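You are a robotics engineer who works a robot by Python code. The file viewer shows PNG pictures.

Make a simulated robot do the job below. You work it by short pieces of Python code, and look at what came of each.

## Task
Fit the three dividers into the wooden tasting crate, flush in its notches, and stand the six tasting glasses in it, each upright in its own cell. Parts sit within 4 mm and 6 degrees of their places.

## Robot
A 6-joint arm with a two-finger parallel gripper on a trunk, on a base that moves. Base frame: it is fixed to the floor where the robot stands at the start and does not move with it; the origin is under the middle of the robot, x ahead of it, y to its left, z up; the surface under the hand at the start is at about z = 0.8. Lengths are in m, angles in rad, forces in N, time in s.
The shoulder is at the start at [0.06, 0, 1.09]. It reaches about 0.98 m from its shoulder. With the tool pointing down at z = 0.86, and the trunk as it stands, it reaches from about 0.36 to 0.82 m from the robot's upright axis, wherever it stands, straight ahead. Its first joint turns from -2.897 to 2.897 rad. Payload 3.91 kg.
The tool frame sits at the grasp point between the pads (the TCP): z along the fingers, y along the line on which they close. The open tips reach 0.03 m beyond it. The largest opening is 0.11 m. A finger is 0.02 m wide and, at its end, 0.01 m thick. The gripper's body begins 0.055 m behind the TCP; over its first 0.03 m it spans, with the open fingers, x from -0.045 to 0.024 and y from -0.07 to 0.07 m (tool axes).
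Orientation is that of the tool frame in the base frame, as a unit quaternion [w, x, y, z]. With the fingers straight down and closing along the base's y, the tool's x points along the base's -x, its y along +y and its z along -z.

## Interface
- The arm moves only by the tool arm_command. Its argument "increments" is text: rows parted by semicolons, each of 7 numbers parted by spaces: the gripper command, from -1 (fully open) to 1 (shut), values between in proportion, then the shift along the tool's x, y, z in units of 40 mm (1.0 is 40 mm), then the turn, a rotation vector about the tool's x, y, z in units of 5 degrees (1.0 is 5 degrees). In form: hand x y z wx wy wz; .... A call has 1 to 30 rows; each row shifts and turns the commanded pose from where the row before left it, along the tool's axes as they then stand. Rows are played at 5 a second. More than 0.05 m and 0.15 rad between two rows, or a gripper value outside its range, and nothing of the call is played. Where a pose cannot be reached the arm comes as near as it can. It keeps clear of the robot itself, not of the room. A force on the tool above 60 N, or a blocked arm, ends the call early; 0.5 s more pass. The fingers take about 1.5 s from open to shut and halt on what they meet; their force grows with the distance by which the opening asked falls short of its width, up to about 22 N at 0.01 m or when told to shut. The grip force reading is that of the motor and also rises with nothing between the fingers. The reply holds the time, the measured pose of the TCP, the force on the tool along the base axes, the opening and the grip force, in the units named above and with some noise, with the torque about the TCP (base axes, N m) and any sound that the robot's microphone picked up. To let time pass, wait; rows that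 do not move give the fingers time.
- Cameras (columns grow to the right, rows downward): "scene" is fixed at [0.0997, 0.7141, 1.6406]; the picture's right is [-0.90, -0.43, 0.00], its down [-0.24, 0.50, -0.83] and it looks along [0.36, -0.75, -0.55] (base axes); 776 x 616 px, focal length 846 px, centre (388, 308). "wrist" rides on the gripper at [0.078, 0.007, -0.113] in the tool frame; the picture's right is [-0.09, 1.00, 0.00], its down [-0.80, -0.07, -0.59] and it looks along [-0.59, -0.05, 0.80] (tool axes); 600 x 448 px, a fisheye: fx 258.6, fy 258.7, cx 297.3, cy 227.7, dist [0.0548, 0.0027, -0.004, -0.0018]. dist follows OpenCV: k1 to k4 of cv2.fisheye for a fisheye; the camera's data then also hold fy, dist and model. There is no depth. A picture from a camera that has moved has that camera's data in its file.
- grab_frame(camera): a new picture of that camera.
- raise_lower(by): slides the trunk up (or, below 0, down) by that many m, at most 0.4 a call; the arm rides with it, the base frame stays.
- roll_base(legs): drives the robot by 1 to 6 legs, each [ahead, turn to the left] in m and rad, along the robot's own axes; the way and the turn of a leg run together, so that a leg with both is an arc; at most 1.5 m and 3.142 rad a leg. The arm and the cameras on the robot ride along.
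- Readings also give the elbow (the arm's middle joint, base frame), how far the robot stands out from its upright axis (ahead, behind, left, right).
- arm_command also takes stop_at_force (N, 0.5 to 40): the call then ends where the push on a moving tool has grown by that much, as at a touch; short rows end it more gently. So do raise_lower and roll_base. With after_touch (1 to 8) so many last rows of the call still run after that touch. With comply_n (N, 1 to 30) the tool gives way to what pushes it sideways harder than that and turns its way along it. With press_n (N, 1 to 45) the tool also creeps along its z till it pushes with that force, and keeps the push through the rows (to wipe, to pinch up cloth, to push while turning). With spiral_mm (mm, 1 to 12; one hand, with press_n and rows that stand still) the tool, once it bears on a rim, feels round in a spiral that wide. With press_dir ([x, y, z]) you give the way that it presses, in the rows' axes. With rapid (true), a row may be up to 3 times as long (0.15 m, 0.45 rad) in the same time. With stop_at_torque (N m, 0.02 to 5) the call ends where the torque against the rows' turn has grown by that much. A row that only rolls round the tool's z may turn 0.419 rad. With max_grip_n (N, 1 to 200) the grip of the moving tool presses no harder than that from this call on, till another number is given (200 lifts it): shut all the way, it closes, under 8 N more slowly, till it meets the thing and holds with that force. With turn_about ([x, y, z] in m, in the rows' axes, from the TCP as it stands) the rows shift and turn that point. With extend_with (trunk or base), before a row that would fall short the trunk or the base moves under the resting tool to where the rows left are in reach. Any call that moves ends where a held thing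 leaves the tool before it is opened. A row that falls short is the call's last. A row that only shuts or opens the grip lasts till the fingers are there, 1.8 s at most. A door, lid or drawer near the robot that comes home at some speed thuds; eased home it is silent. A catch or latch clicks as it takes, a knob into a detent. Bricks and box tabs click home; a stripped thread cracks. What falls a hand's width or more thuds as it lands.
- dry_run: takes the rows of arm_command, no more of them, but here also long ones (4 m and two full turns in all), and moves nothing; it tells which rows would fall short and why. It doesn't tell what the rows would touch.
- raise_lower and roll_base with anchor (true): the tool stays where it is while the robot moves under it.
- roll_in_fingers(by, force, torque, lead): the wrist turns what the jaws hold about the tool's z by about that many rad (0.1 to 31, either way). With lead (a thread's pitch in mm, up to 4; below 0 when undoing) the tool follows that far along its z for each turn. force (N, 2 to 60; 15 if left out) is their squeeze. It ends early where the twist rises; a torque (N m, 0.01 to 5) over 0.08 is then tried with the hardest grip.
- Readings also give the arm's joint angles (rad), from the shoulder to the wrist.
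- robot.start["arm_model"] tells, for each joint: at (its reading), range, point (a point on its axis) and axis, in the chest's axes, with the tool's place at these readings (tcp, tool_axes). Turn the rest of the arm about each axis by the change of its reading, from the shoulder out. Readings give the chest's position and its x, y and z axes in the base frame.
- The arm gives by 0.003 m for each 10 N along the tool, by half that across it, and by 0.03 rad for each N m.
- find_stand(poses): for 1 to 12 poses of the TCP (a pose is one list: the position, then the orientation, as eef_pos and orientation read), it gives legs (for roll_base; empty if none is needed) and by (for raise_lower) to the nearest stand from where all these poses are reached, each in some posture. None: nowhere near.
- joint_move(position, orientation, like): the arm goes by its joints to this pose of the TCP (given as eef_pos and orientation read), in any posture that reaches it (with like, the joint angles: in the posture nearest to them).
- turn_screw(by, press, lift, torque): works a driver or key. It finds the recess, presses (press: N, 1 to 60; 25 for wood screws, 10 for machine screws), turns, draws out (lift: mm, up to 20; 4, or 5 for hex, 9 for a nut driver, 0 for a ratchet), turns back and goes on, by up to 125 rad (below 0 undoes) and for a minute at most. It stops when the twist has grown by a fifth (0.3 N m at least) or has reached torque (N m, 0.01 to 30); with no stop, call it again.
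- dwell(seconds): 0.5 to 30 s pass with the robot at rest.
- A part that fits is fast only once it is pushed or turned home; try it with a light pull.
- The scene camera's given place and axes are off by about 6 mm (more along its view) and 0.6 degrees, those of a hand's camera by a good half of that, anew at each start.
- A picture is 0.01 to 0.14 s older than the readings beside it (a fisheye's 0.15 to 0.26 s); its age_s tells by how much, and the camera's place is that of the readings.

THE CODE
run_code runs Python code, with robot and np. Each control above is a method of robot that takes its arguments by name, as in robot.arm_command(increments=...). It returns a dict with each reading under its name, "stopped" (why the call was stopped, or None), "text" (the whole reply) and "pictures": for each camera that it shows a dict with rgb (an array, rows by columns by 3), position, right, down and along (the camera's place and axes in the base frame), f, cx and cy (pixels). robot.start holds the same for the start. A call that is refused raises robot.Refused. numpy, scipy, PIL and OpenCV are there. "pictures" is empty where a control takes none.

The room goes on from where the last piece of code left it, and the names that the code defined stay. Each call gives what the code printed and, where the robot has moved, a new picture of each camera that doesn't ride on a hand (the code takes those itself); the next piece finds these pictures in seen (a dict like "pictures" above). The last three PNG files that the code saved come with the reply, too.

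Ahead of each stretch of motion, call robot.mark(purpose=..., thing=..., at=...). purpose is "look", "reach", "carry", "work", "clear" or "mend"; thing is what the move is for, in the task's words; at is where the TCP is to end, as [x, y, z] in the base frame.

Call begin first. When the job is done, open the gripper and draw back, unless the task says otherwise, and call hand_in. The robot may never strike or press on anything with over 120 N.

Request:
begin()

```text
The code runs in /workdir/runs/start0.
time_s: 0.0
eef_pos: [0.3305, -0.2714, 1.1654]
orientation: [0.0, -0.001, 1.0, 0.0]
contact_force: [1.2, -0.4, 0.1]
torque: [-0.03, -0.04, -0.01]
opening: 0.1098
grip_force: 0.0
joint angles: [0.784, -0.012, 0.0, 2.012, 0.0, 1.141, -0.784]
elbow: [0.0811, -0.0221, 1.4895]
trunk travel left (down, up): [-0.515, 0.095]
robot x, y, heading: [-0.0035, 0.005, -0.003]
stands out: [0.389, 0.26, 0.263, 0.342]
chest position: [-0.0004, 0.0005, 1.0888]
chest axes: [[1.0, 0.0001, 0.0], [-0.0001, 1.0, 0.0], [0.0, 0.0, 1.0]]
at 0 s; pictures: scene
```

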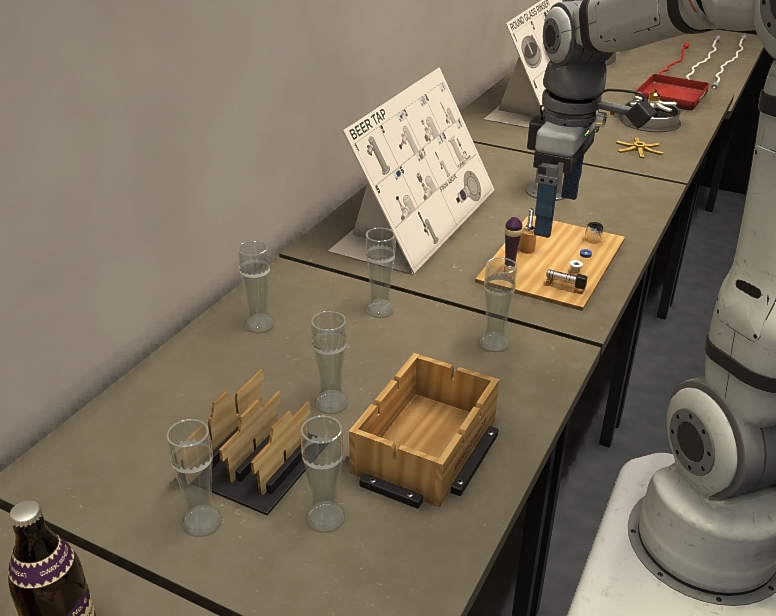

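```python
from PIL import Image
import cv2, json
s=robot.start
print({k:v for k,v in s.items() if k not in('pictures','text')})
for k,p in s['pictures'].items(): print(k,{a:b for a,b in p.items() if a!='rgb'})
sc=robot.grab_frame(camera='scene')['pictures']['scene']
w=robot.grab_frame(camera='wrist')['pictures']['wrist']
print({a:b for a,b in w.items() if a!='rgb'})
def crop(p,box,sc_,name):
    rgb=p['rgb'] if isinstance(p,dict) else p
    im=Image.fromarray(np.asarray(rgb).astype(np.uint8)).crop(box)
    im=im.resize((int(im.width*sc_),int(im.height*sc_)),Image.BICUBIC); im.save(name)
crop(sc,(150,340,350,540),5,'a.png')
crop(sc,(330,330,530,530),5,'b.png')
crop(w,(0,0,600,448),2,'c.png')
```

```text
{'stopped': None, 'time_s': 0.0, 'eef_pos': [0.3305, -0.2714, 1.1654], 'orientation': [0.0, -0.001, 1.0, 0.0], 'contact_force': [1.2, -0.4, 0.1], 'torque': [-0.03, -0.04, -0.01], 'opening': 0.1098, 'grip_force': 0.0, 'joint angles': [0.784, -0.012, 0.0, 2.012, 0.0, 1.141, -0.784], 'elbow': [0.0811, -0.0221, 1.4895], 'trunk travel left (down, up)': [-0.515, 0.095], 'robot x, y, heading': [-0.0035, 0.005, -0.003], 'stands out': [0.389, 0.26, 0.263, 0.342], 'chest position': [-0.0004, 0.0005, 1.0888], 'chest axes': [[1.0, 0.0001, 0.0], [-0.0001, 1.0, 0.0], [0.0, 0.0, 1.0]], 'arm_model': {'at': [0.78348, -0.01222, 0.0, 2.01271, 0.0, 1.1411, -0.78348], 'range': [[-2.86234, 2.86234], [-1.46608, 2.05949], [0.0, 0.0], [0.03491, 2.56563], [-2.86234, 2.86234], [-2.00713, 2.00713], [-3.00197, 3.00197]], 'point': [[0.06, 0.0, -0.1598], [0.06, 0.0, 0.0002], [0.0589, 0.001, 0.1201], [0.0833, -0.0232, 0.4006], [0.1707, -0.1103, 0.3856], [0.3327, -0.2717, 0.2808], [0.3327, -0.2717, 0.2108]], 'axis': [[0.0, 0.0, -1.0], [0.7058, 0.7084, 0.0], [0.0, 0.0, 0.0], [0.7058, 0.7084, 0.0], [0.644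, -0.6417, -0.4165], [0.7058, 0.7084, 0.0], [0.0, 0.0, -1.0]], 'slides': [False, False, False, False, False, False, False], 'tcp': [0.3327, -0.2717, 0.0758], 'tool_axes': [[-1.0, 0.0, 0.0], [0.0, 1.0, 0.0], [0.0, 0.0, -1.0]]}}
scene {'position': array([0.0997, 0.7141, 1.6406]), 'right': array([-0.9015, -0.4328,  0.    ]), 'down': array([-0.2388,  0.4974, -0.834 ]), 'along': array([ 0.3609, -0.7518, -0.5518]), 'f': 846.2, 'cx': 388.0, 'cy': 308.0, 'age_s': 0.053}
wrist {'position': array([ 0.2547, -0.2634,  1.2788]), 'right': array([8.810e-02, 9.961e-01, 8.000e-04]), 'down': array([ 0.8008, -0.0713,  0.5947]), 'along': array([ 0.5925, -0.0517, -0.8039]), 'f': 258.6, 'cx': 297.3, 'cy': 227.7, 'fy': 258.7, 'dist': array([ 0.0548,  0.0027, -0.004 , -0.0018]), 'model': 'fisheye', 'age_s': 0.21}
{'position': array([ 0.2547, -0.2634,  1.2788]), 'right': array([8.810e-02, 9.961e-01, 8.000e-04]), 'down': array([ 0.8008, -0.0713,  0.5947]), 'along': array([ 0.5925, -0.0517, -0.8039]), 'f': 258.6, 'cx': 297.3, 'cy': 227.7, 'fy': 258.7, 'dist': array([ 0.0548,  0.0027, -0.004 , -0.0018]), 'model': 'fisheye', 'age_s': 0.21}
at 0 s; pictures: a.png, b.png, c.png
```

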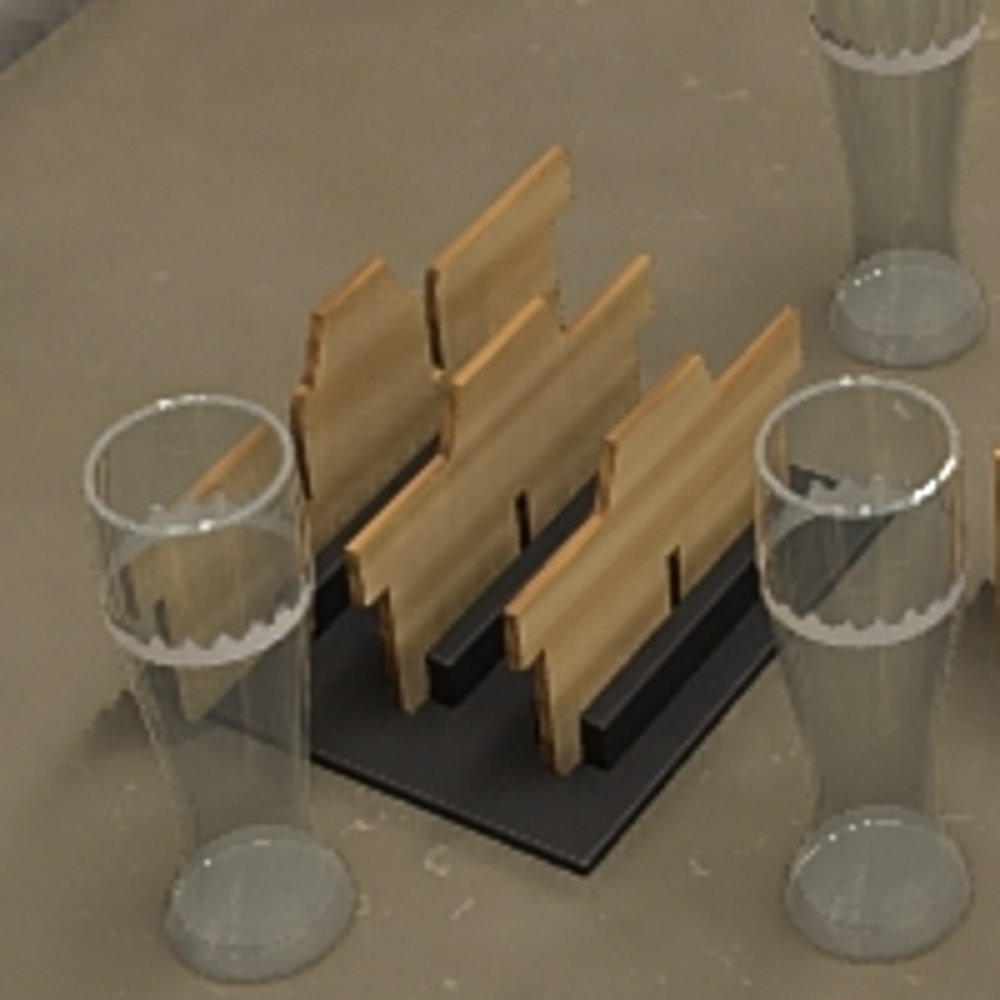

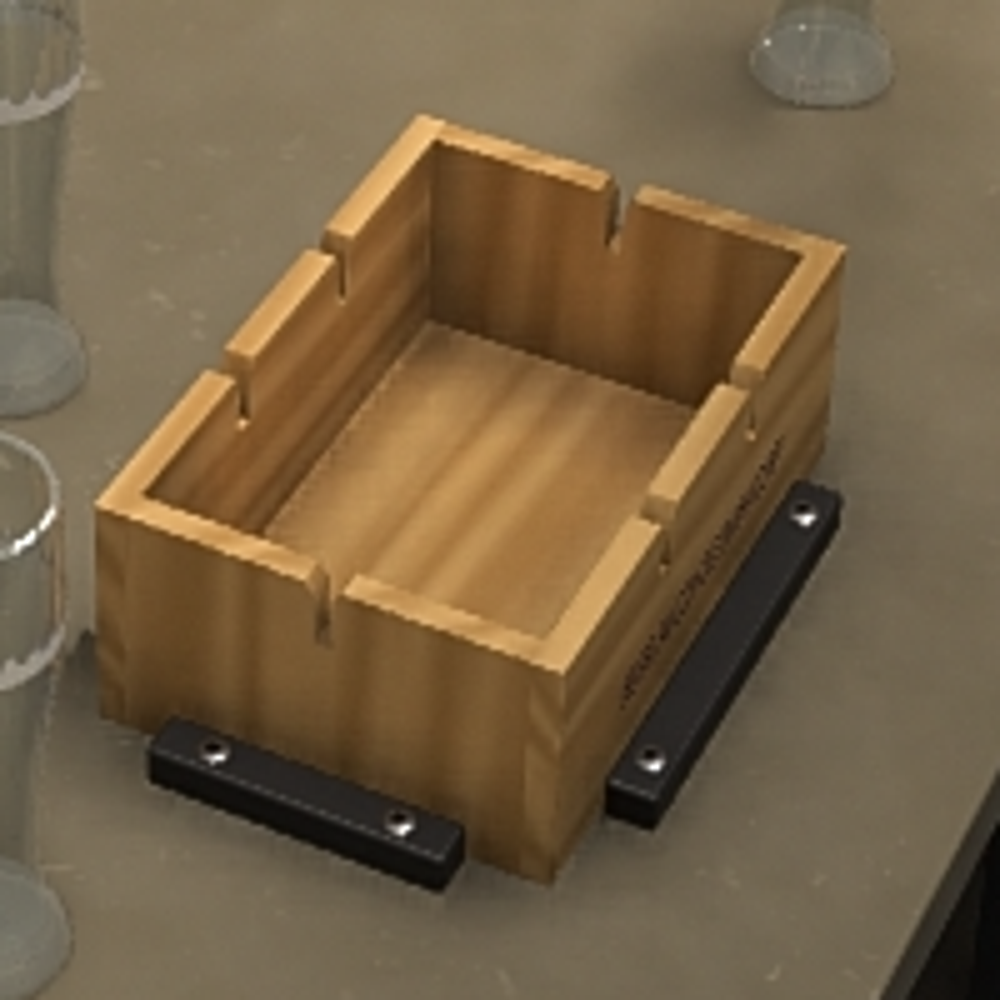

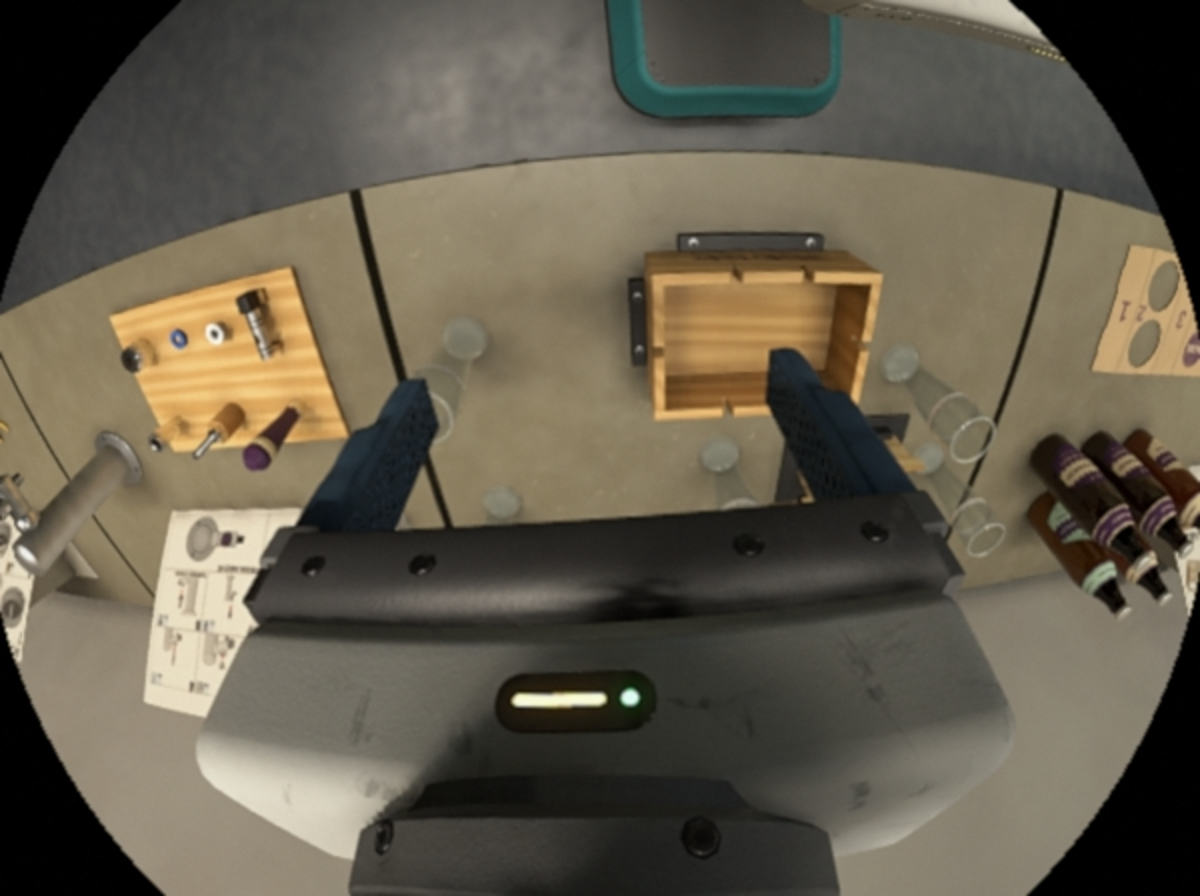

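```python
from scipy.spatial.transform import Rotation as Rot
from scipy.optimize import least_squares
from PIL import ImageDraw
def camR(p): return np.array([p['right'],p['down'],p['along']],float)
def ray(p,uv):
    uv=np.atleast_2d(np.array(uv,float))
    if 'dist' in p:
        x=(uv[:,0]-p['cx'])/p['f']; y=(uv[:,1]-p['cy'])/p['fy']
        td=np.hypot(x,y); k=p['dist']; t=td.copy()
        for _ in range(20): t=td/(1+k[0]*t**2+k[1]*t**4+k[2]*t**6+k[3]*t**8)
        s=np.sin(t)/np.maximum(td,1e-9)
        d=np.stack([x*s,y*s,np.cos(t)],1)
    else:
        d=np.stack([(uv[:,0]-p['cx'])/p['f'],(uv[:,1]-p['cy'])/p['f'],np.ones(len(uv))],1)
    d=d@camR(p); return d/np.linalg.norm(d,axis=1)[:,None]
def proj(p,X):
    X=np.atleast_2d(np.array(X,float)); c=(X-p['position'])@camR(p).T
    if 'dist' in p:
        r=np.hypot(c[:,0],c[:,1]); t=np.arctan2(r,c[:,2]); k=p['dist']
        td=t*(1+k[0]*t**2+k[1]*t**4+k[2]*t**6+k[3]*t**8); s=td/np.maximum(r,1e-9)
        return np.stack([p['cx']+p['f']*c[:,0]*s,p['cy']+p['fy']*c[:,1]*s],1)
    return np.stack([p['cx']+p['f']*c[:,0]/c[:,2],p['cy']+p['f']*c[:,1]/c[:,2]],1)
def onz(p,uv,z):
    d=ray(p,uv); t=(z-p['position'][2])/d[:,2]; return p['position']+d*t[:,None]
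def tri(obs):
    A=np.zeros((3,3));b=np.zeros(3)
    for p,uv in obs:
        d=ray(p,uv)[0]; M=np.eye(3)-np.outer(d,d); A+=M;b+=M@p['position']
    X=np.linalg.solve(A,b); return X,[np.round(proj(p,X)[0]-uv,1) for p,uv in obs]
def avg(cam,n=6):
    ps=[robot.grab_frame(camera=cam)['pictures'][cam] for _ in range(n)]
    p=dict(ps[-1]); p['rgb']=np.mean([q['rgb'] for q in ps],0)
    for k in('position','right','down','along'): p[k]=np.mean([q[k] for q in ps],0)
    return p
def gcrop(p,box,k,name,pts=None,step=10,lines=None,gain=1.0):
    im=Image.fromarray(np.clip(np.asarray(p['rgb'],float)*gain,0,255).astype(np.uint8)).crop(box)
    im=im.resize((int(im.width*k),int(im.height*k)),Image.BICUBIC); d=ImageDraw.Draw(im)
    f=lambda u,v:((u-box[0]+.5)*k,(v-box[1]+.5)*k)
    for u in range((box[0]//step+1)*step,box[2],step):
        x=f(u,0)[0]; d.line([x,0,x,8],fill='cyan'); d.text((x+2,8),str(u),fill='cyan')
        for v in range((box[1]//step+1)*step,box[3],step):
            x,y=f(u,v); d.point([(x,y),(x+1,y),(x,y+1),(x-1,y),(x,y-1)],fill='cyan')
    for v in range((box[1]//step+1)*step,box[3],step):
        y=f(0,v)[1]; d.line([0,y,8,y],fill='cyan'); d.text((10,y-5),str(v),fill='cyan')
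    if pts is not None:
        for u,v in pts:
            x,y=f(u,v); d.ellipse([x-3,y-3,x+3,y+3],outline='red')
    if lines is not None:
        for L in lines: d.line([f(u,v) for u,v in L],fill=(0,255,0),width=1)
    im.save(name)
S0=avg('scene',8); W0=avg('wrist',8)
gcrop(S0,(335,340,515,520),6,'a.png')
gcrop(W0,(300,100,460,230),7,'b.png')
gcrop(S0,(160,355,340,535),6,'c.png')
print(robot.grab_frame(camera='scene')['text'])
```

```text
taken
at 0 s; pictures: a.png, b.png, c.png
```

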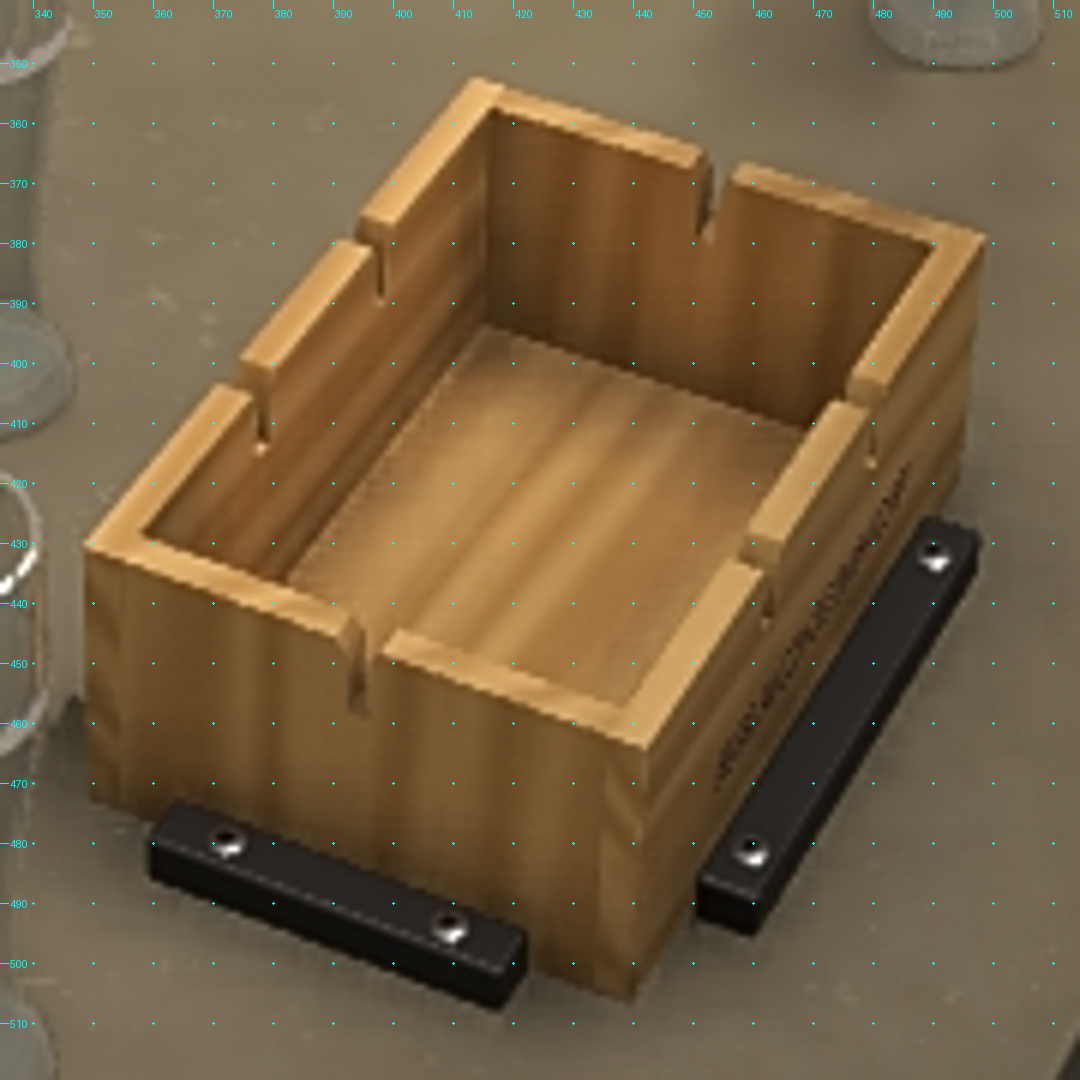

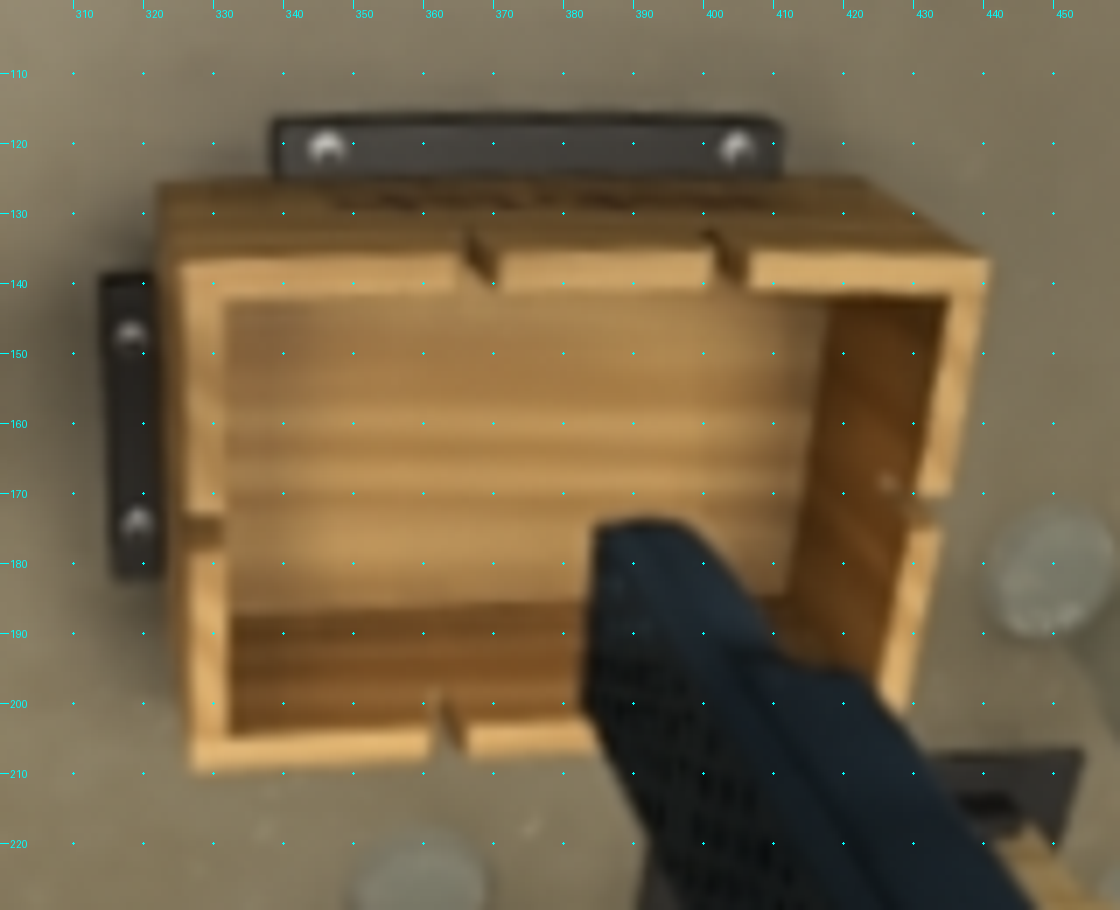

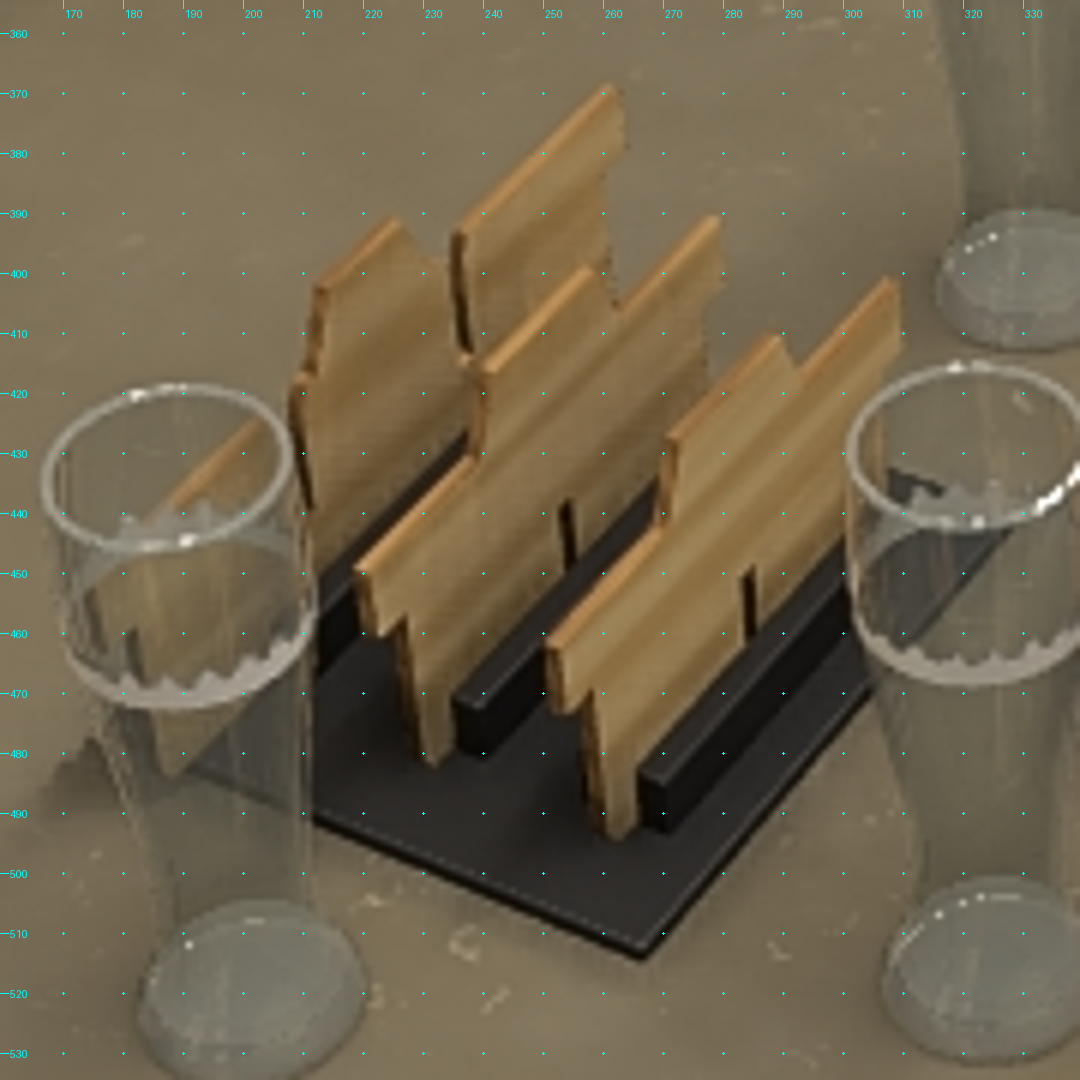

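```python
np.set_printoptions(precision=4,suppress=True,linewidth=150)
pairs={'-x-y':((498.8,378.7),(325.2,137)),'-x+y':((442.2,464.2),(441,136.5)),'+x-y':((413.3,352.2),(326.7,209.8)),
's1':((490.2,432),(346.2,121)),'s2':((459.7,481.3),(404.7,121)),'b-x+y':((439.7,506.5),(422.3,124.8)),'floor':((415.5,393.5),(332,187.5))}
for k,(a,b) in pairs.items(): print(k,*tri([(S0,a),(W0,b)]))
gcrop(S0,(220,215,420,425),5,'a.png')
gcrop(S0,(450,240,550,360),8,'b.png')
gcrop(W0,(190,140,520,300),4,'c.png')
```

```text
-x-y [ 0.3755 -0.2296  0.8763] [array([-1. , -0.5]), array([-0.1, -1. ])]
-x+y [ 0.3801 -0.0295  0.8775] [array([-0.2, -0. ]), array([ 0. , -0.2])]
+x-y [ 0.5121 -0.2317  0.8791] [array([-0.5, -0.4]), array([ 0. , -0.6])]
s1 [ 0.3675 -0.1848  0.8122] [array([-0.6, -0.2]), array([-0.1, -0.5])]
s2 [ 0.3703 -0.0731  0.8123] [array([-0.3, -0.1]), array([-0. , -0.2])]
b-x+y [ 0.3809 -0.03    0.8   ] [array([-0.1, -0. ]), array([ 0. , -0.1])]
floor [ 0.4999 -0.2145  0.8159] [array([-0.7, -0.5]), array([-0. , -0.7])]
at 0 s; pictures: a.png, b.png, c.png
```

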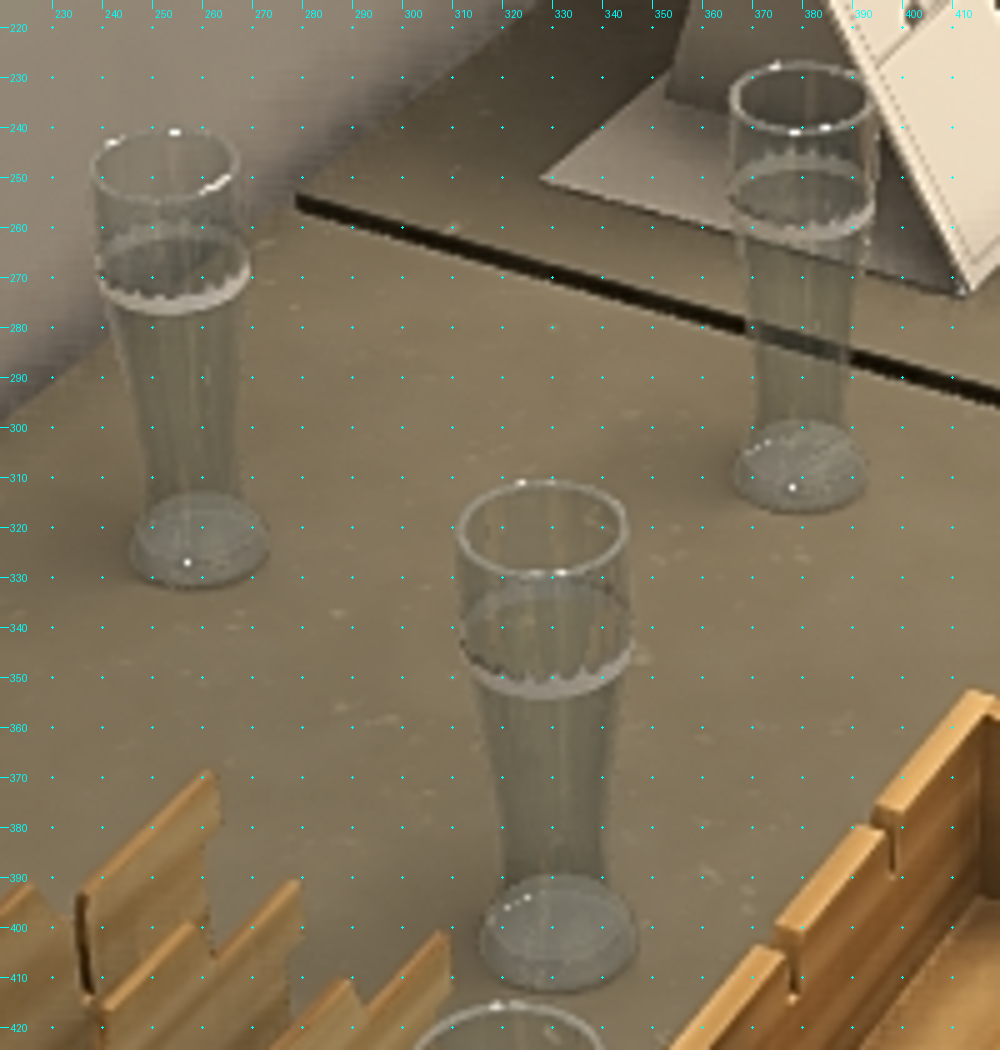

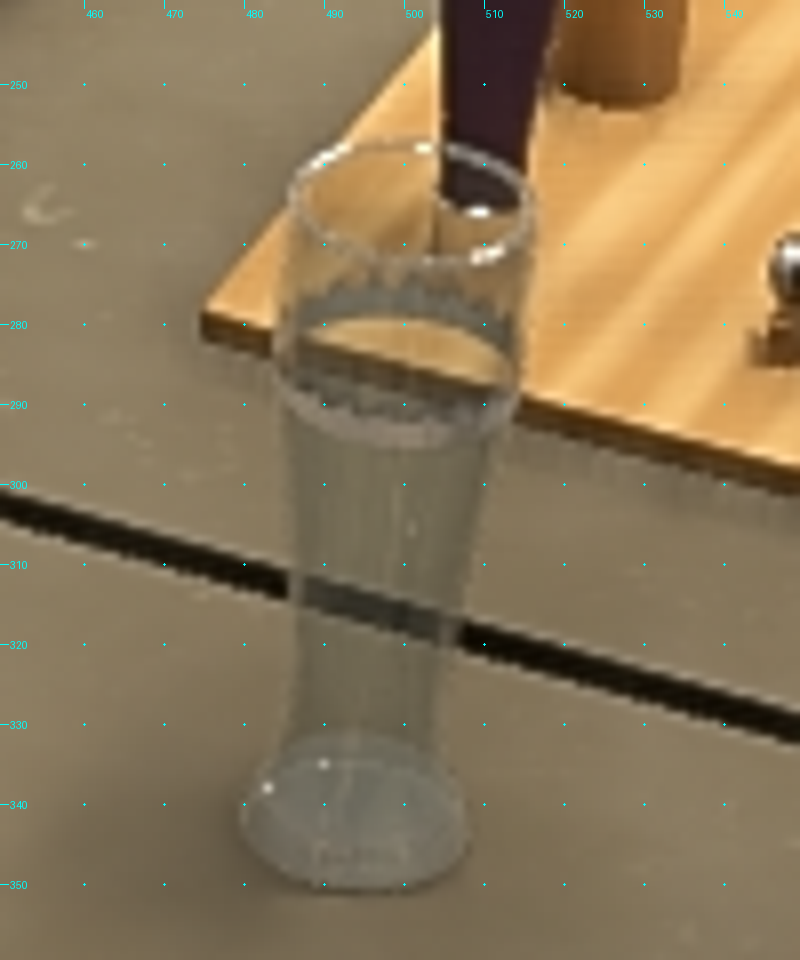

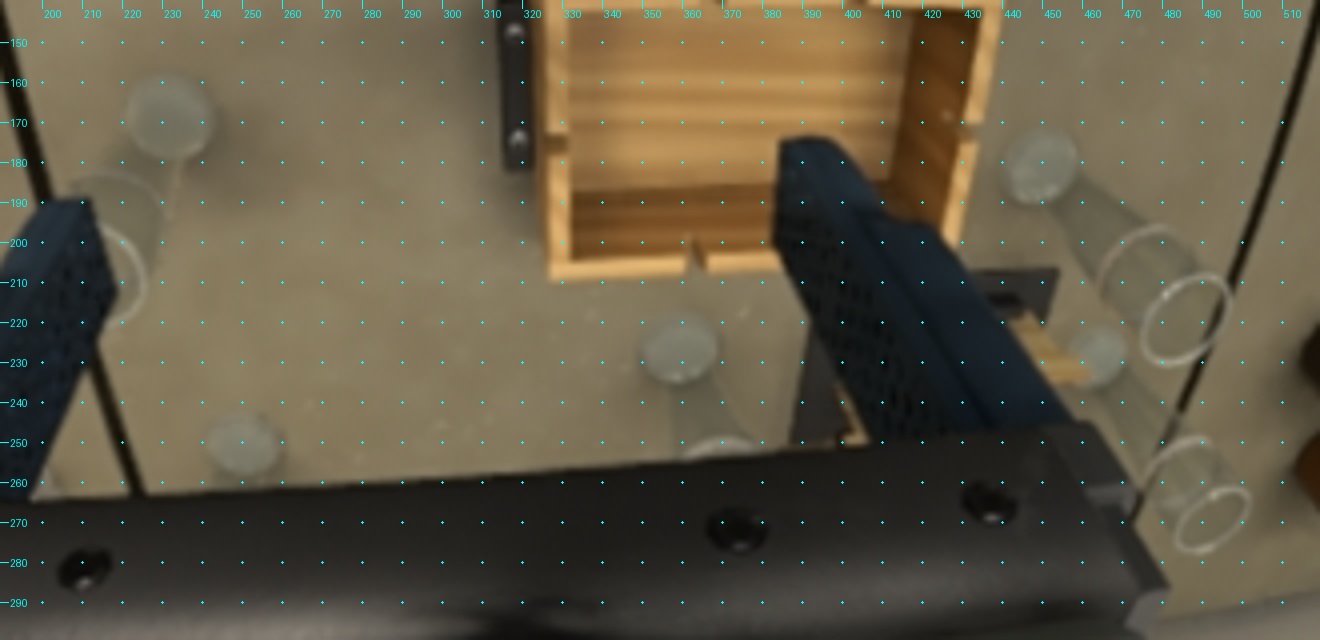

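```python
gl={'G1':((493.7,341.5),(501,264.8),(232,168.5),None),'G2':((379.8,308),(379.8,234),(250.5,251),None),'G3':((259.5,322.7),(252.7,247.7),None,None),
'G4':((331.3,401.3),(328.2,320.2),(359.5,226.5),None),'G5':((325,516),(321.5,428.7),(449.7,181),(486,219.5)),'G6':((201.3,520),(187.3,432),(463.5,228.5),(492.5,269))}
for k,(b,r,wb,wr) in gl.items():
    B=onz(S0,b,0.806)[0]; d=ray(S0,r)[0]; t=np.dot(B[:2]-S0['position'][:2],d[:2])/np.dot(d[:2],d[:2]); 
    print(k,B,S0['position']+t*d, tri([(S0,b),(W0,wb)]) if wb else '', tri([(S0,r),(W0,wr)]) if wr else '')
print('rim dia',np.linalg.norm(np.diff(onz(S0,[(166.5,435),(208.2,429.5)],0.945),axis=0)),'base',np.linalg.norm(np.diff(onz(S0,[(182.3,522),(220.5,518)],0.805),axis=0)))
print('rack',onz(S0,[(266.3,512.5),(212,490),(305,467),(327,442.5),(190,482)],0.804))
print('bottom corners',onz(S0,[(262.3,494.5),(232,482.5),(188,484)],0.804))
print('crate top',onz(S0,[(413.3,352.2),(498.8,378.7),(442.2,464.2),(348.3,430.3),(416.5,357.5),(490,379.7),(438,458),(358,428.3)],0.8775))
for z in (0.865,0.87,0.875):
  print(z,onz(S0,[(251.8,461.8),(308,401),(219.8,449.3),(278,390.5),(261,369),(236,393),(209.3,418)],z))
print(onz(S0,[(271.5,428),(288.3,410.5),(240,416.3),(257,399),(212.8,402.5),(224.8,391)],0.89))
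```

```text
G1 [ 0.4405 -0.4079  0.806 ] [ 0.4394 -0.4082  0.9562] (array([ 0.4435, -0.4113,  0.8042]), [array([-1. , -0.6]), array([-0.1, -1. ])]) 
G2 [ 0.6588 -0.4167  0.806 ] [ 0.6581 -0.417   0.9559] (array([ 0.6582, -0.4131,  0.81  ]), [array([-0.6, -0.8]), array([ 0.1, -0.7])]) 
G3 [ 0.8272 -0.2843  0.806 ] [ 0.8262 -0.2851  0.9554]  
G4 [ 0.6118 -0.1519  0.806 ] [ 0.6108 -0.1524  0.9564] (array([ 0.6114, -0.151 ,  0.807 ]), [array([-0.1, -0. ]), array([ 0. , -0.1])]) 
G5 [0.507  0.0554 0.806 ] [0.5053 0.0544 0.9565] (array([0.5064, 0.055 , 0.805 ]), [array([0.6, 0.5]), array([0. , 0.4])]) (array([0.5055, 0.0534, 0.9552]), [array([0.3, 0.3]), array([-0. ,  0.3])])
G6 [0.6482 0.1308 0.806 ] [0.647  0.1297 0.9571] (array([0.6448, 0.1329, 0.8077]), [array([1. , 1.1]), array([-0. ,  0.8])]) (array([0.6446, 0.1309, 0.9566]), [array([1.1, 1.6]), array([-0.,  1.])])
rim dia 0.04987515720965151 base 0.04881022631517349
rack [[ 0.5804  0.0818  0.804 ]
 [ 0.6684  0.0793  0.804 ]
 [ 0.5773 -0.0131  0.804 ]
 [ 0.5739 -0.0702  0.804 ]
 [ 0.7043  0.08    0.804 ]]
bottom corners [[0.6026 0.0569 0.804 ]
 [0.652  0.0559 0.804 ]
 [0.7045 0.0842 0.804 ]]
crate top [[ 0.5117 -0.2328  0.8775]
 [ 0.3734 -0.2276  0.8775]
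 [ 0.3798 -0.0295  0.8775]
 [ 0.5182 -0.0346  0.8775]
 [ 0.5019 -0.2227  0.8775]
 [ 0.3841 -0.2198  0.8775]
 [ 0.3891 -0.0376  0.8775]
 [ 0.5083 -0.0437  0.8775]]
0.865 [[ 0.6098  0.0616  0.865 ]
 [ 0.6058 -0.0769  0.865 ]
 [ 0.6611  0.0601  0.865 ]
 [ 0.6569 -0.0786  0.865 ]
 [ 0.7068 -0.111   0.865 ]
 [ 0.7084 -0.0475  0.865 ]
 [ 0.7109  0.0142  0.865 ]]
0.87 [[ 0.6065  0.0658  0.87  ]
 [ 0.6025 -0.0718  0.87  ]
 [ 0.6575  0.0643  0.87  ]
 [ 0.6533 -0.0735  0.87  ]
 [ 0.7029 -0.1057  0.87  ]
 [ 0.7045 -0.0426  0.87  ]
 [ 0.7069  0.0188  0.87  ]]
0.875 [[ 0.6032  0.07    0.875 ]
 [ 0.5993 -0.0667  0.875 ]
 [ 0.6539  0.0685  0.875 ]
 [ 0.6497 -0.0684  0.875 ]
 [ 0.699  -0.1004  0.875 ]
 [ 0.7006 -0.0377  0.875 ]
 [ 0.703   0.0233  0.875 ]]
[[ 0.6051  0.0177  0.89  ]
 [ 0.6035 -0.0224  0.89  ]
 [ 0.6559  0.016   0.89  ]
 [ 0.6552 -0.0246  0.89  ]
 [ 0.7059  0.0081  0.89  ]
 [ 0.7055 -0.0198  0.89  ]]
at 0 s; pictures: none, as the robot has not moved
```

```python
from scipy.spatial.transform import Slerp
R0=Rot.from_matrix(np.array([[-1,0,0],[0,1,0],[0,0,-1.]]))
def Ry(yaw,lean=0): return Rot.from_euler('z',yaw,degrees=True)*R0*Rot.from_euler('y',lean,degrees=True)
def q2R(q): return Rot.from_quat([q[1],q[2],q[3],q[0]])
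def R2q(R): q=R.as_quat(); return [q[3],q[0],q[1],q[2]]
def gcmd(w): return float(np.clip(1-2*w/0.11,-1,1))
cmd={'p':np.array(robot.start['eef_pos']),'R':q2R(robot.start['orientation']),'g':-1.0}
def rows_from(poses,p=None,R=None):
    p=cmd['p'].copy() if p is None else p; R=cmd['R'] if R is None else R; out=[]
    for (p2,R2,g) in poses:
        d=R.inv().apply(np.array(p2)-p)/0.04; w=(R.inv()*R2).as_rotvec()/np.radians(5)
        out.append(' '.join('%.5f'%v for v in [g,*d,*w])); p=np.array(p2,float);R=R2
    return '; '.join(out)
def plan(wps,vmax=0.042,wmax=0.125,blend=0.04,ramp=3,nmin=2):
    """wps: list of (p,R or None,g or None[,blend]); rounded corners, ramped speed"""
    P=[cmd['p'].copy()];Rs=[cmd['R']];G=[cmd['g']];B=[0]
    for w in wps:
        P.append(np.array(w[0],float));Rs.append(w[1] if w[1] is not None else Rs[-1]);G.append(w[2] if w[2] is not None else G[-1]);B.append(w[3] if len(w)>3 else blend)
    P=np.array(P); L=np.array([max(np.linalg.norm(P[i+1]-P[i]),(Rs[i].inv()*Rs[i+1]).magnitude()*vmax/wmax,1e-5) for i in range(len(P)-1)])
    S=np.r_[0,np.cumsum(L)]; sl=Slerp(S,Rot.concatenate(Rs))
    lin=lambda s:np.array([np.interp(s,S,P[:,k]) for k in range(3)])
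    def pos(s):
        for i in range(1,len(P)-1):
            b=min(B[i],L[i-1]*(0.5 if i>1 else 0.95),L[i]*(0.5 if i<len(P)-2 else 0.95))
            if b>0 and abs(s-S[i])<b:
                t=(s-S[i]+b)/(2*b); return (1-t)**2*lin(S[i]-b)+2*t*(1-t)*P[i]+t*t*lin(S[i]+b)
        return lin(s)
    n=nmin
    while True:
        v=np.array([min(1,(i+.7)/ramp,(n-i-.3)/ramp) for i in range(n)])
        if v.sum()*vmax>=S[-1]: break
        n+=1
    ss=np.minimum(np.cumsum(v)/v.sum()*S[-1],S[-1])
    return [(pos(s),sl([s])[0],float(np.interp(s,S,G))) for s in ss]
log=[]
def show(r):
    Rm=q2R(r['orientation'])
    print('t',r['time_s'],'pos',r['eef_pos'],'err mm',np.round((np.array(r['eef_pos'])-cmd['p'])*1000,1),'rot err deg',np.round(np.degrees((Rm*cmd['R'].inv()).as_rotvec()),2),'F',r['contact_force'],'T',r['torque'],'open',r['opening'],'gf',r['grip_force'],'stopped',r['stopped'])
    ex={k:v for k,v in r.items() if k not in robot.start and k not in('pictures','text')}
    if ex: print(ex)
def play(poses,**kw):
    global last
    assert len(poses)<=30,len(poses)
    r=robot.arm_command(increments=rows_from(poses),**kw); last=r
    cmd['p']=np.array(poses[-1][0],float);cmd['R']=poses[-1][1];cmd['g']=poses[-1][2]
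    show(r); log.append((dict(cmd),{k:v for k,v in r.items() if k!='pictures'}))
    if r['stopped']: cmd['p']=np.array(r['eef_pos']);cmd['R']=q2R(r['orientation'])
    return r
pl=plan([((0.705,-0.006,1.06),Ry(88.2),gcmd(0.036)),((0.705,-0.006,0.97),None,None)],blend=0.07)
print(len(pl)); print(robot.dry_run(increments=rows_from(pl))['text'])
for lean in (0,-15,-20,-25,-30):
  for z in (0.94,1.0):
    R=Ry(-20,lean); print(lean,z,R.apply([0,0,1]),robot.dry_run(increments=rows_from([((0.6,-0.285,1.1),R,-1),((0.827,-0.285,z),R,-1)]))['text'])
```

```text
18
every row is in reach
0 0.94 [ 0.  0. -1.] would fall short: row 2 (row 2: the arm is stretched; short by 0.069 m and 0.0 rad; no clear posture reaches the last pose from here; it does with the base 0.2 m ahead and 0.0 to the left; it does with the tool turned by [-0.175, -0.489, 0.0] rad about the base axes; with extend_with the robot looks for a place from which the rows are in reach)
0 1.0 [ 0.  0. -1.] would fall short: row 2 (row 2: the arm is stretched; short by 0.07 m and 0.0 rad; no clear posture reaches the last pose from here; it does with the base 0.2 m ahead and 0.0 to the left; with extend_with the robot looks for a place from which the rows are in reach)
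-15 0.94 [ 0.2432 -0.0885 -0.9659] every row is in reach
-15 1.0 [ 0.2432 -0.0885 -0.9659] every row is in reach
-20 0.94 [ 0.3214 -0.117  -0.9397] every row is in reach
-20 1.0 [ 0.3214 -0.117  -0.9397] every row is in reach
-25 0.94 [ 0.3971 -0.1445 -0.9063] every row is in reach
-25 1.0 [ 0.3971 -0.1445 -0.9063] every row is in reach
-30 0.94 [ 0.4698 -0.171  -0.866 ] every row is in reach
-30 1.0 [ 0.4698 -0.171  -0.866 ] every row is in reach
at 0 s; pictures: scene
```

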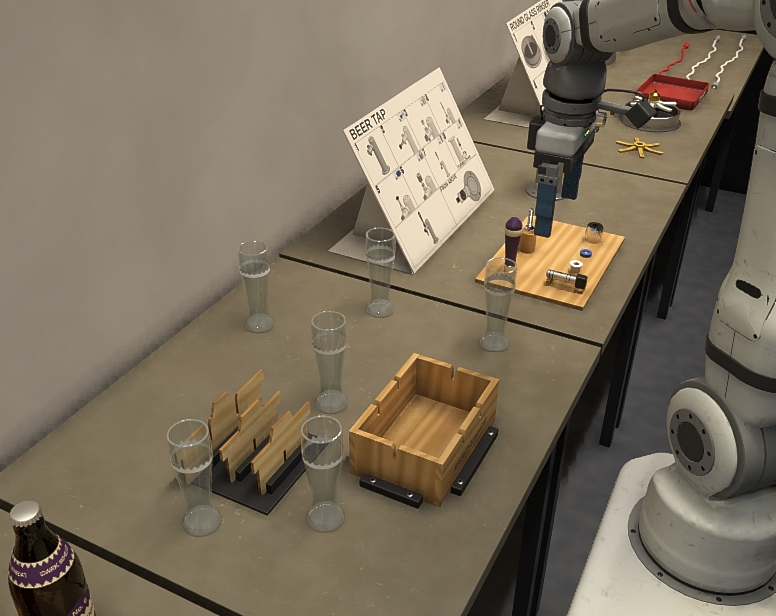

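```python
robot.mark(purpose='reach',thing='long divider',at=[0.705,-0.006,0.888])
r=play(plan([((0.705,-0.006,1.05),Ry(88.2),gcmd(0.036)),((0.705,-0.006,0.96),None,None)],blend=0.08))
print(r['text'])
W1=avg('wrist',6); S1=avg('scene',4)
crop(W1,(0,0,600,448),2,'a.png')
gcrop(W1,(220,40,440,280),5,'b.png')
```

```text
t 4.2 pos [0.7084, -0.007, 0.9584] err mm [ 3.4 -1.  -1.6] rot err deg [0.08 0.08 0.18] F [-0.9, 0.4, -0.9] T [0.03, 0.0, 0.02] open 0.0351 gf 0.0 stopped None
{"joints allow a turn about the tool's z of": [4.538, -1.396]}
time_s: 4.2
eef_pos: [0.7084, -0.007, 0.9584]
orientation: [0.0, -0.697, 0.717, 0.001]
contact_force: [-0.9, 0.4, -0.9]
torque: [0.03, 0.0, 0.02]
opening: 0.0351
grip_force: 0.0
joint angles: [0.012, 0.822, 0.0, 1.328, 0.002, 0.995, -1.553]
elbow: [0.3802, -0.002, 1.3346]
joints allow a turn about the tool's z of: [4.538, -1.396]
trunk travel left (down, up): [-0.515, 0.095]
robot x, y, heading: [-0.0035, 0.005, -0.003]
stands out: [0.766, 0.26, 0.263, 0.263]
chest position: [-0.0002, 0.0005, 1.0888]
chest axes: [[1.0, 0.0, -0.0002], [0.0, 1.0, 0.0], [0.0002, 0.0, 1.0]]
at 4 s; pictures: scene, a.png, b.png
```

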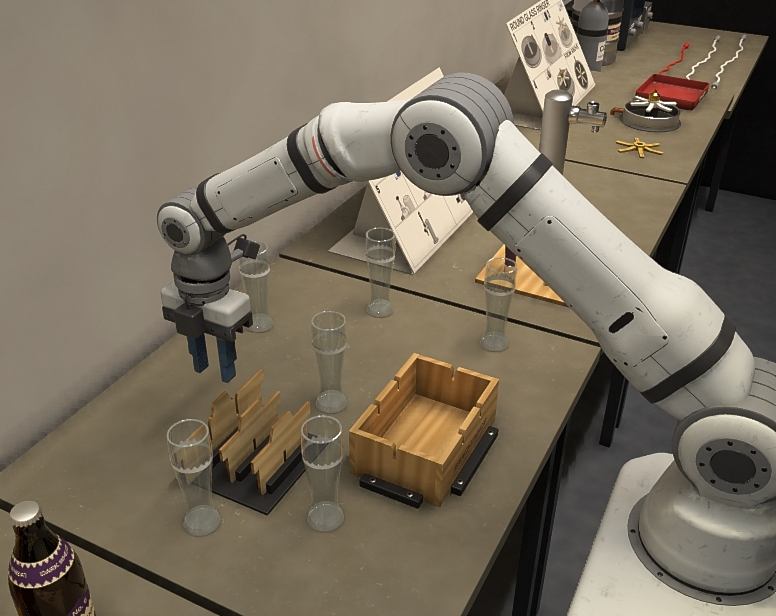

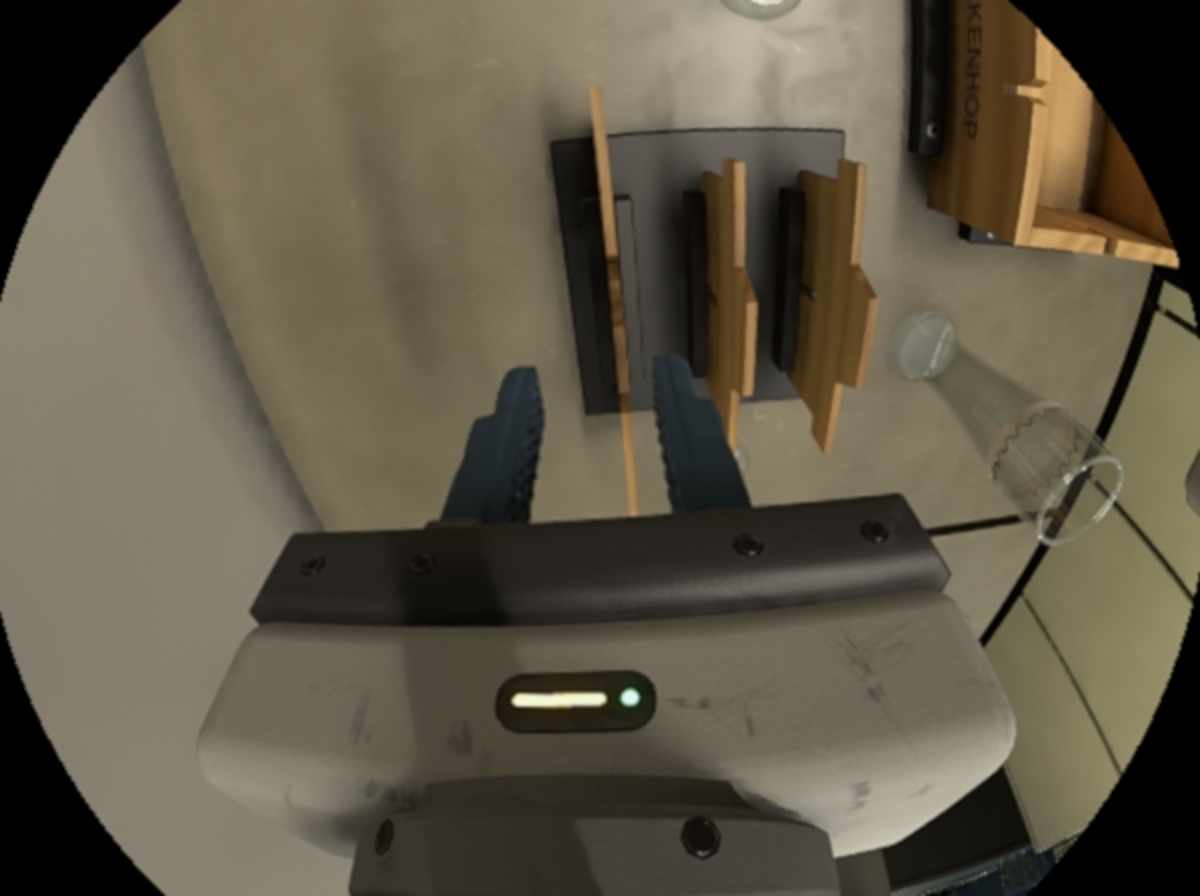

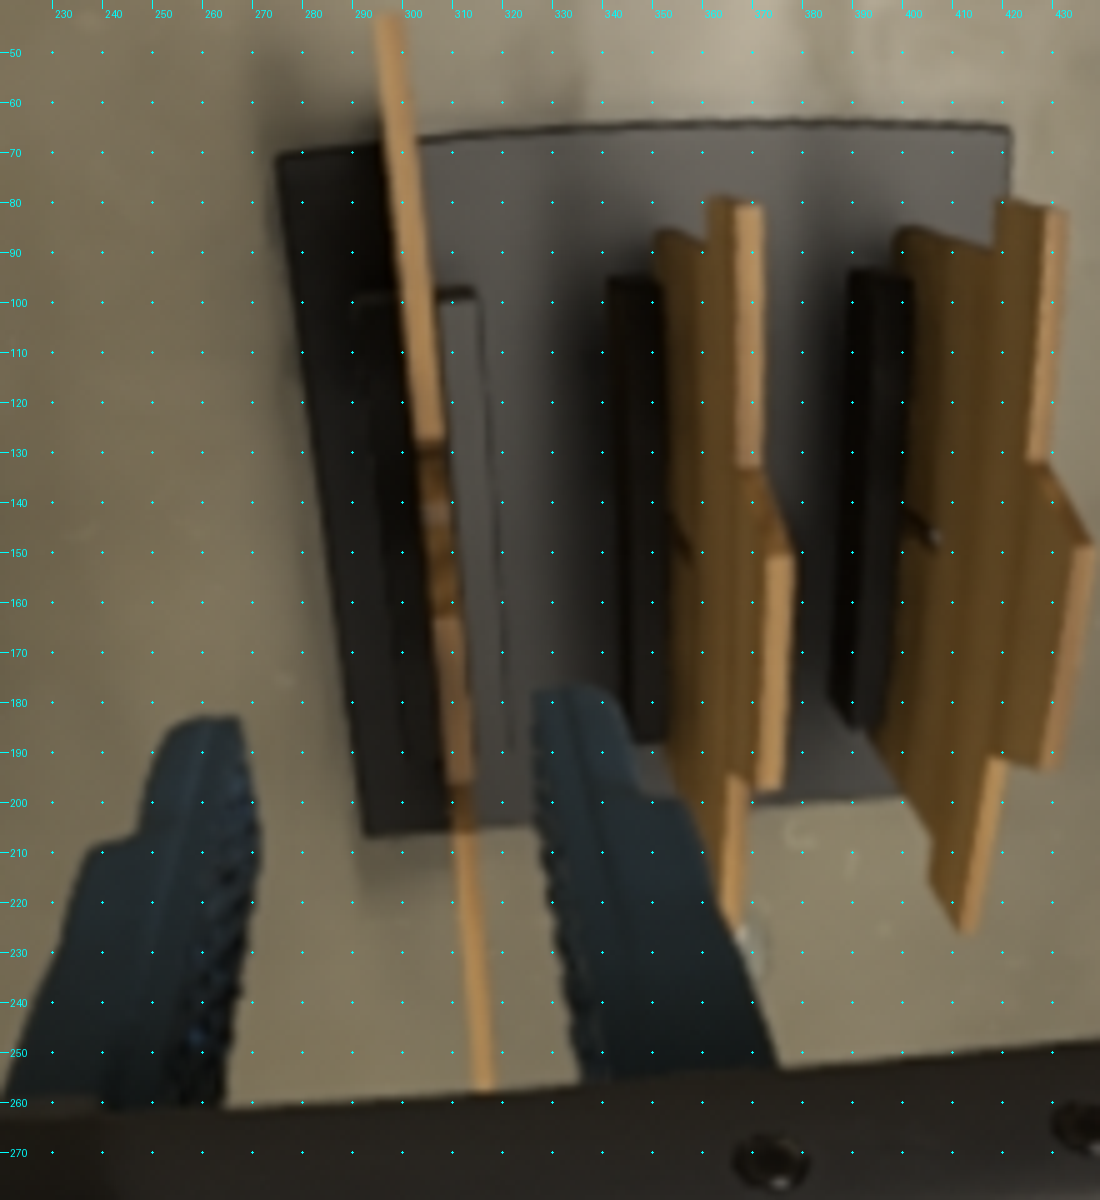

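```python
ps=[robot.grab_frame(camera='wrist') for _ in range(4)]
for q in ps: print(q.keys(),q['pictures']['wrist']['position'],q['pictures']['wrist']['along'])
Rm=q2R(r['orientation']); print(Rm.inv().apply(W1['position']-np.array(r['eef_pos'])), Rm.inv().apply(camR(W1)))
Rm=q2R(robot.start['orientation']); print(Rm.inv().apply(W0['position']-np.array(robot.start['eef_pos'])), Rm.inv().apply(camR(W0)))
gcrop(W1,(335,55,455,235),7,'a.png')
gcrop(W1,(440,0,600,150),7,'b.png')
gcrop(W1,(240,30,360,220),7,'c.png',gain=1.5)
```

```text
dict_keys(['stopped', 'text', 'taken', 'pictures']) [ 0.7002 -0.0848  1.0706] [ 0.068   0.5905 -0.8042]
dict_keys(['stopped', 'text', 'taken', 'pictures']) [ 0.7002 -0.0848  1.0706] [ 0.068   0.5905 -0.8042]
dict_keys(['stopped', 'text', 'taken', 'pictures']) [ 0.7002 -0.0848  1.0706] [ 0.068   0.5905 -0.8042]
dict_keys(['stopped', 'text', 'taken', 'pictures']) [ 0.7002 -0.0848  1.0706] [ 0.068   0.5905 -0.8042]
[ 0.0778  0.0062 -0.1123] [[-0.0905  0.996  -0.0016]
 [-0.8016 -0.0737 -0.5934]
 [-0.5911 -0.0524  0.805 ]]
[ 0.0758  0.0082 -0.1134] [[-0.0901  0.9959 -0.0008]
 [-0.8007 -0.0729 -0.5947]
 [-0.5924 -0.0529  0.8039]]
at 4 s; pictures: a.png, b.png, c.png
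```

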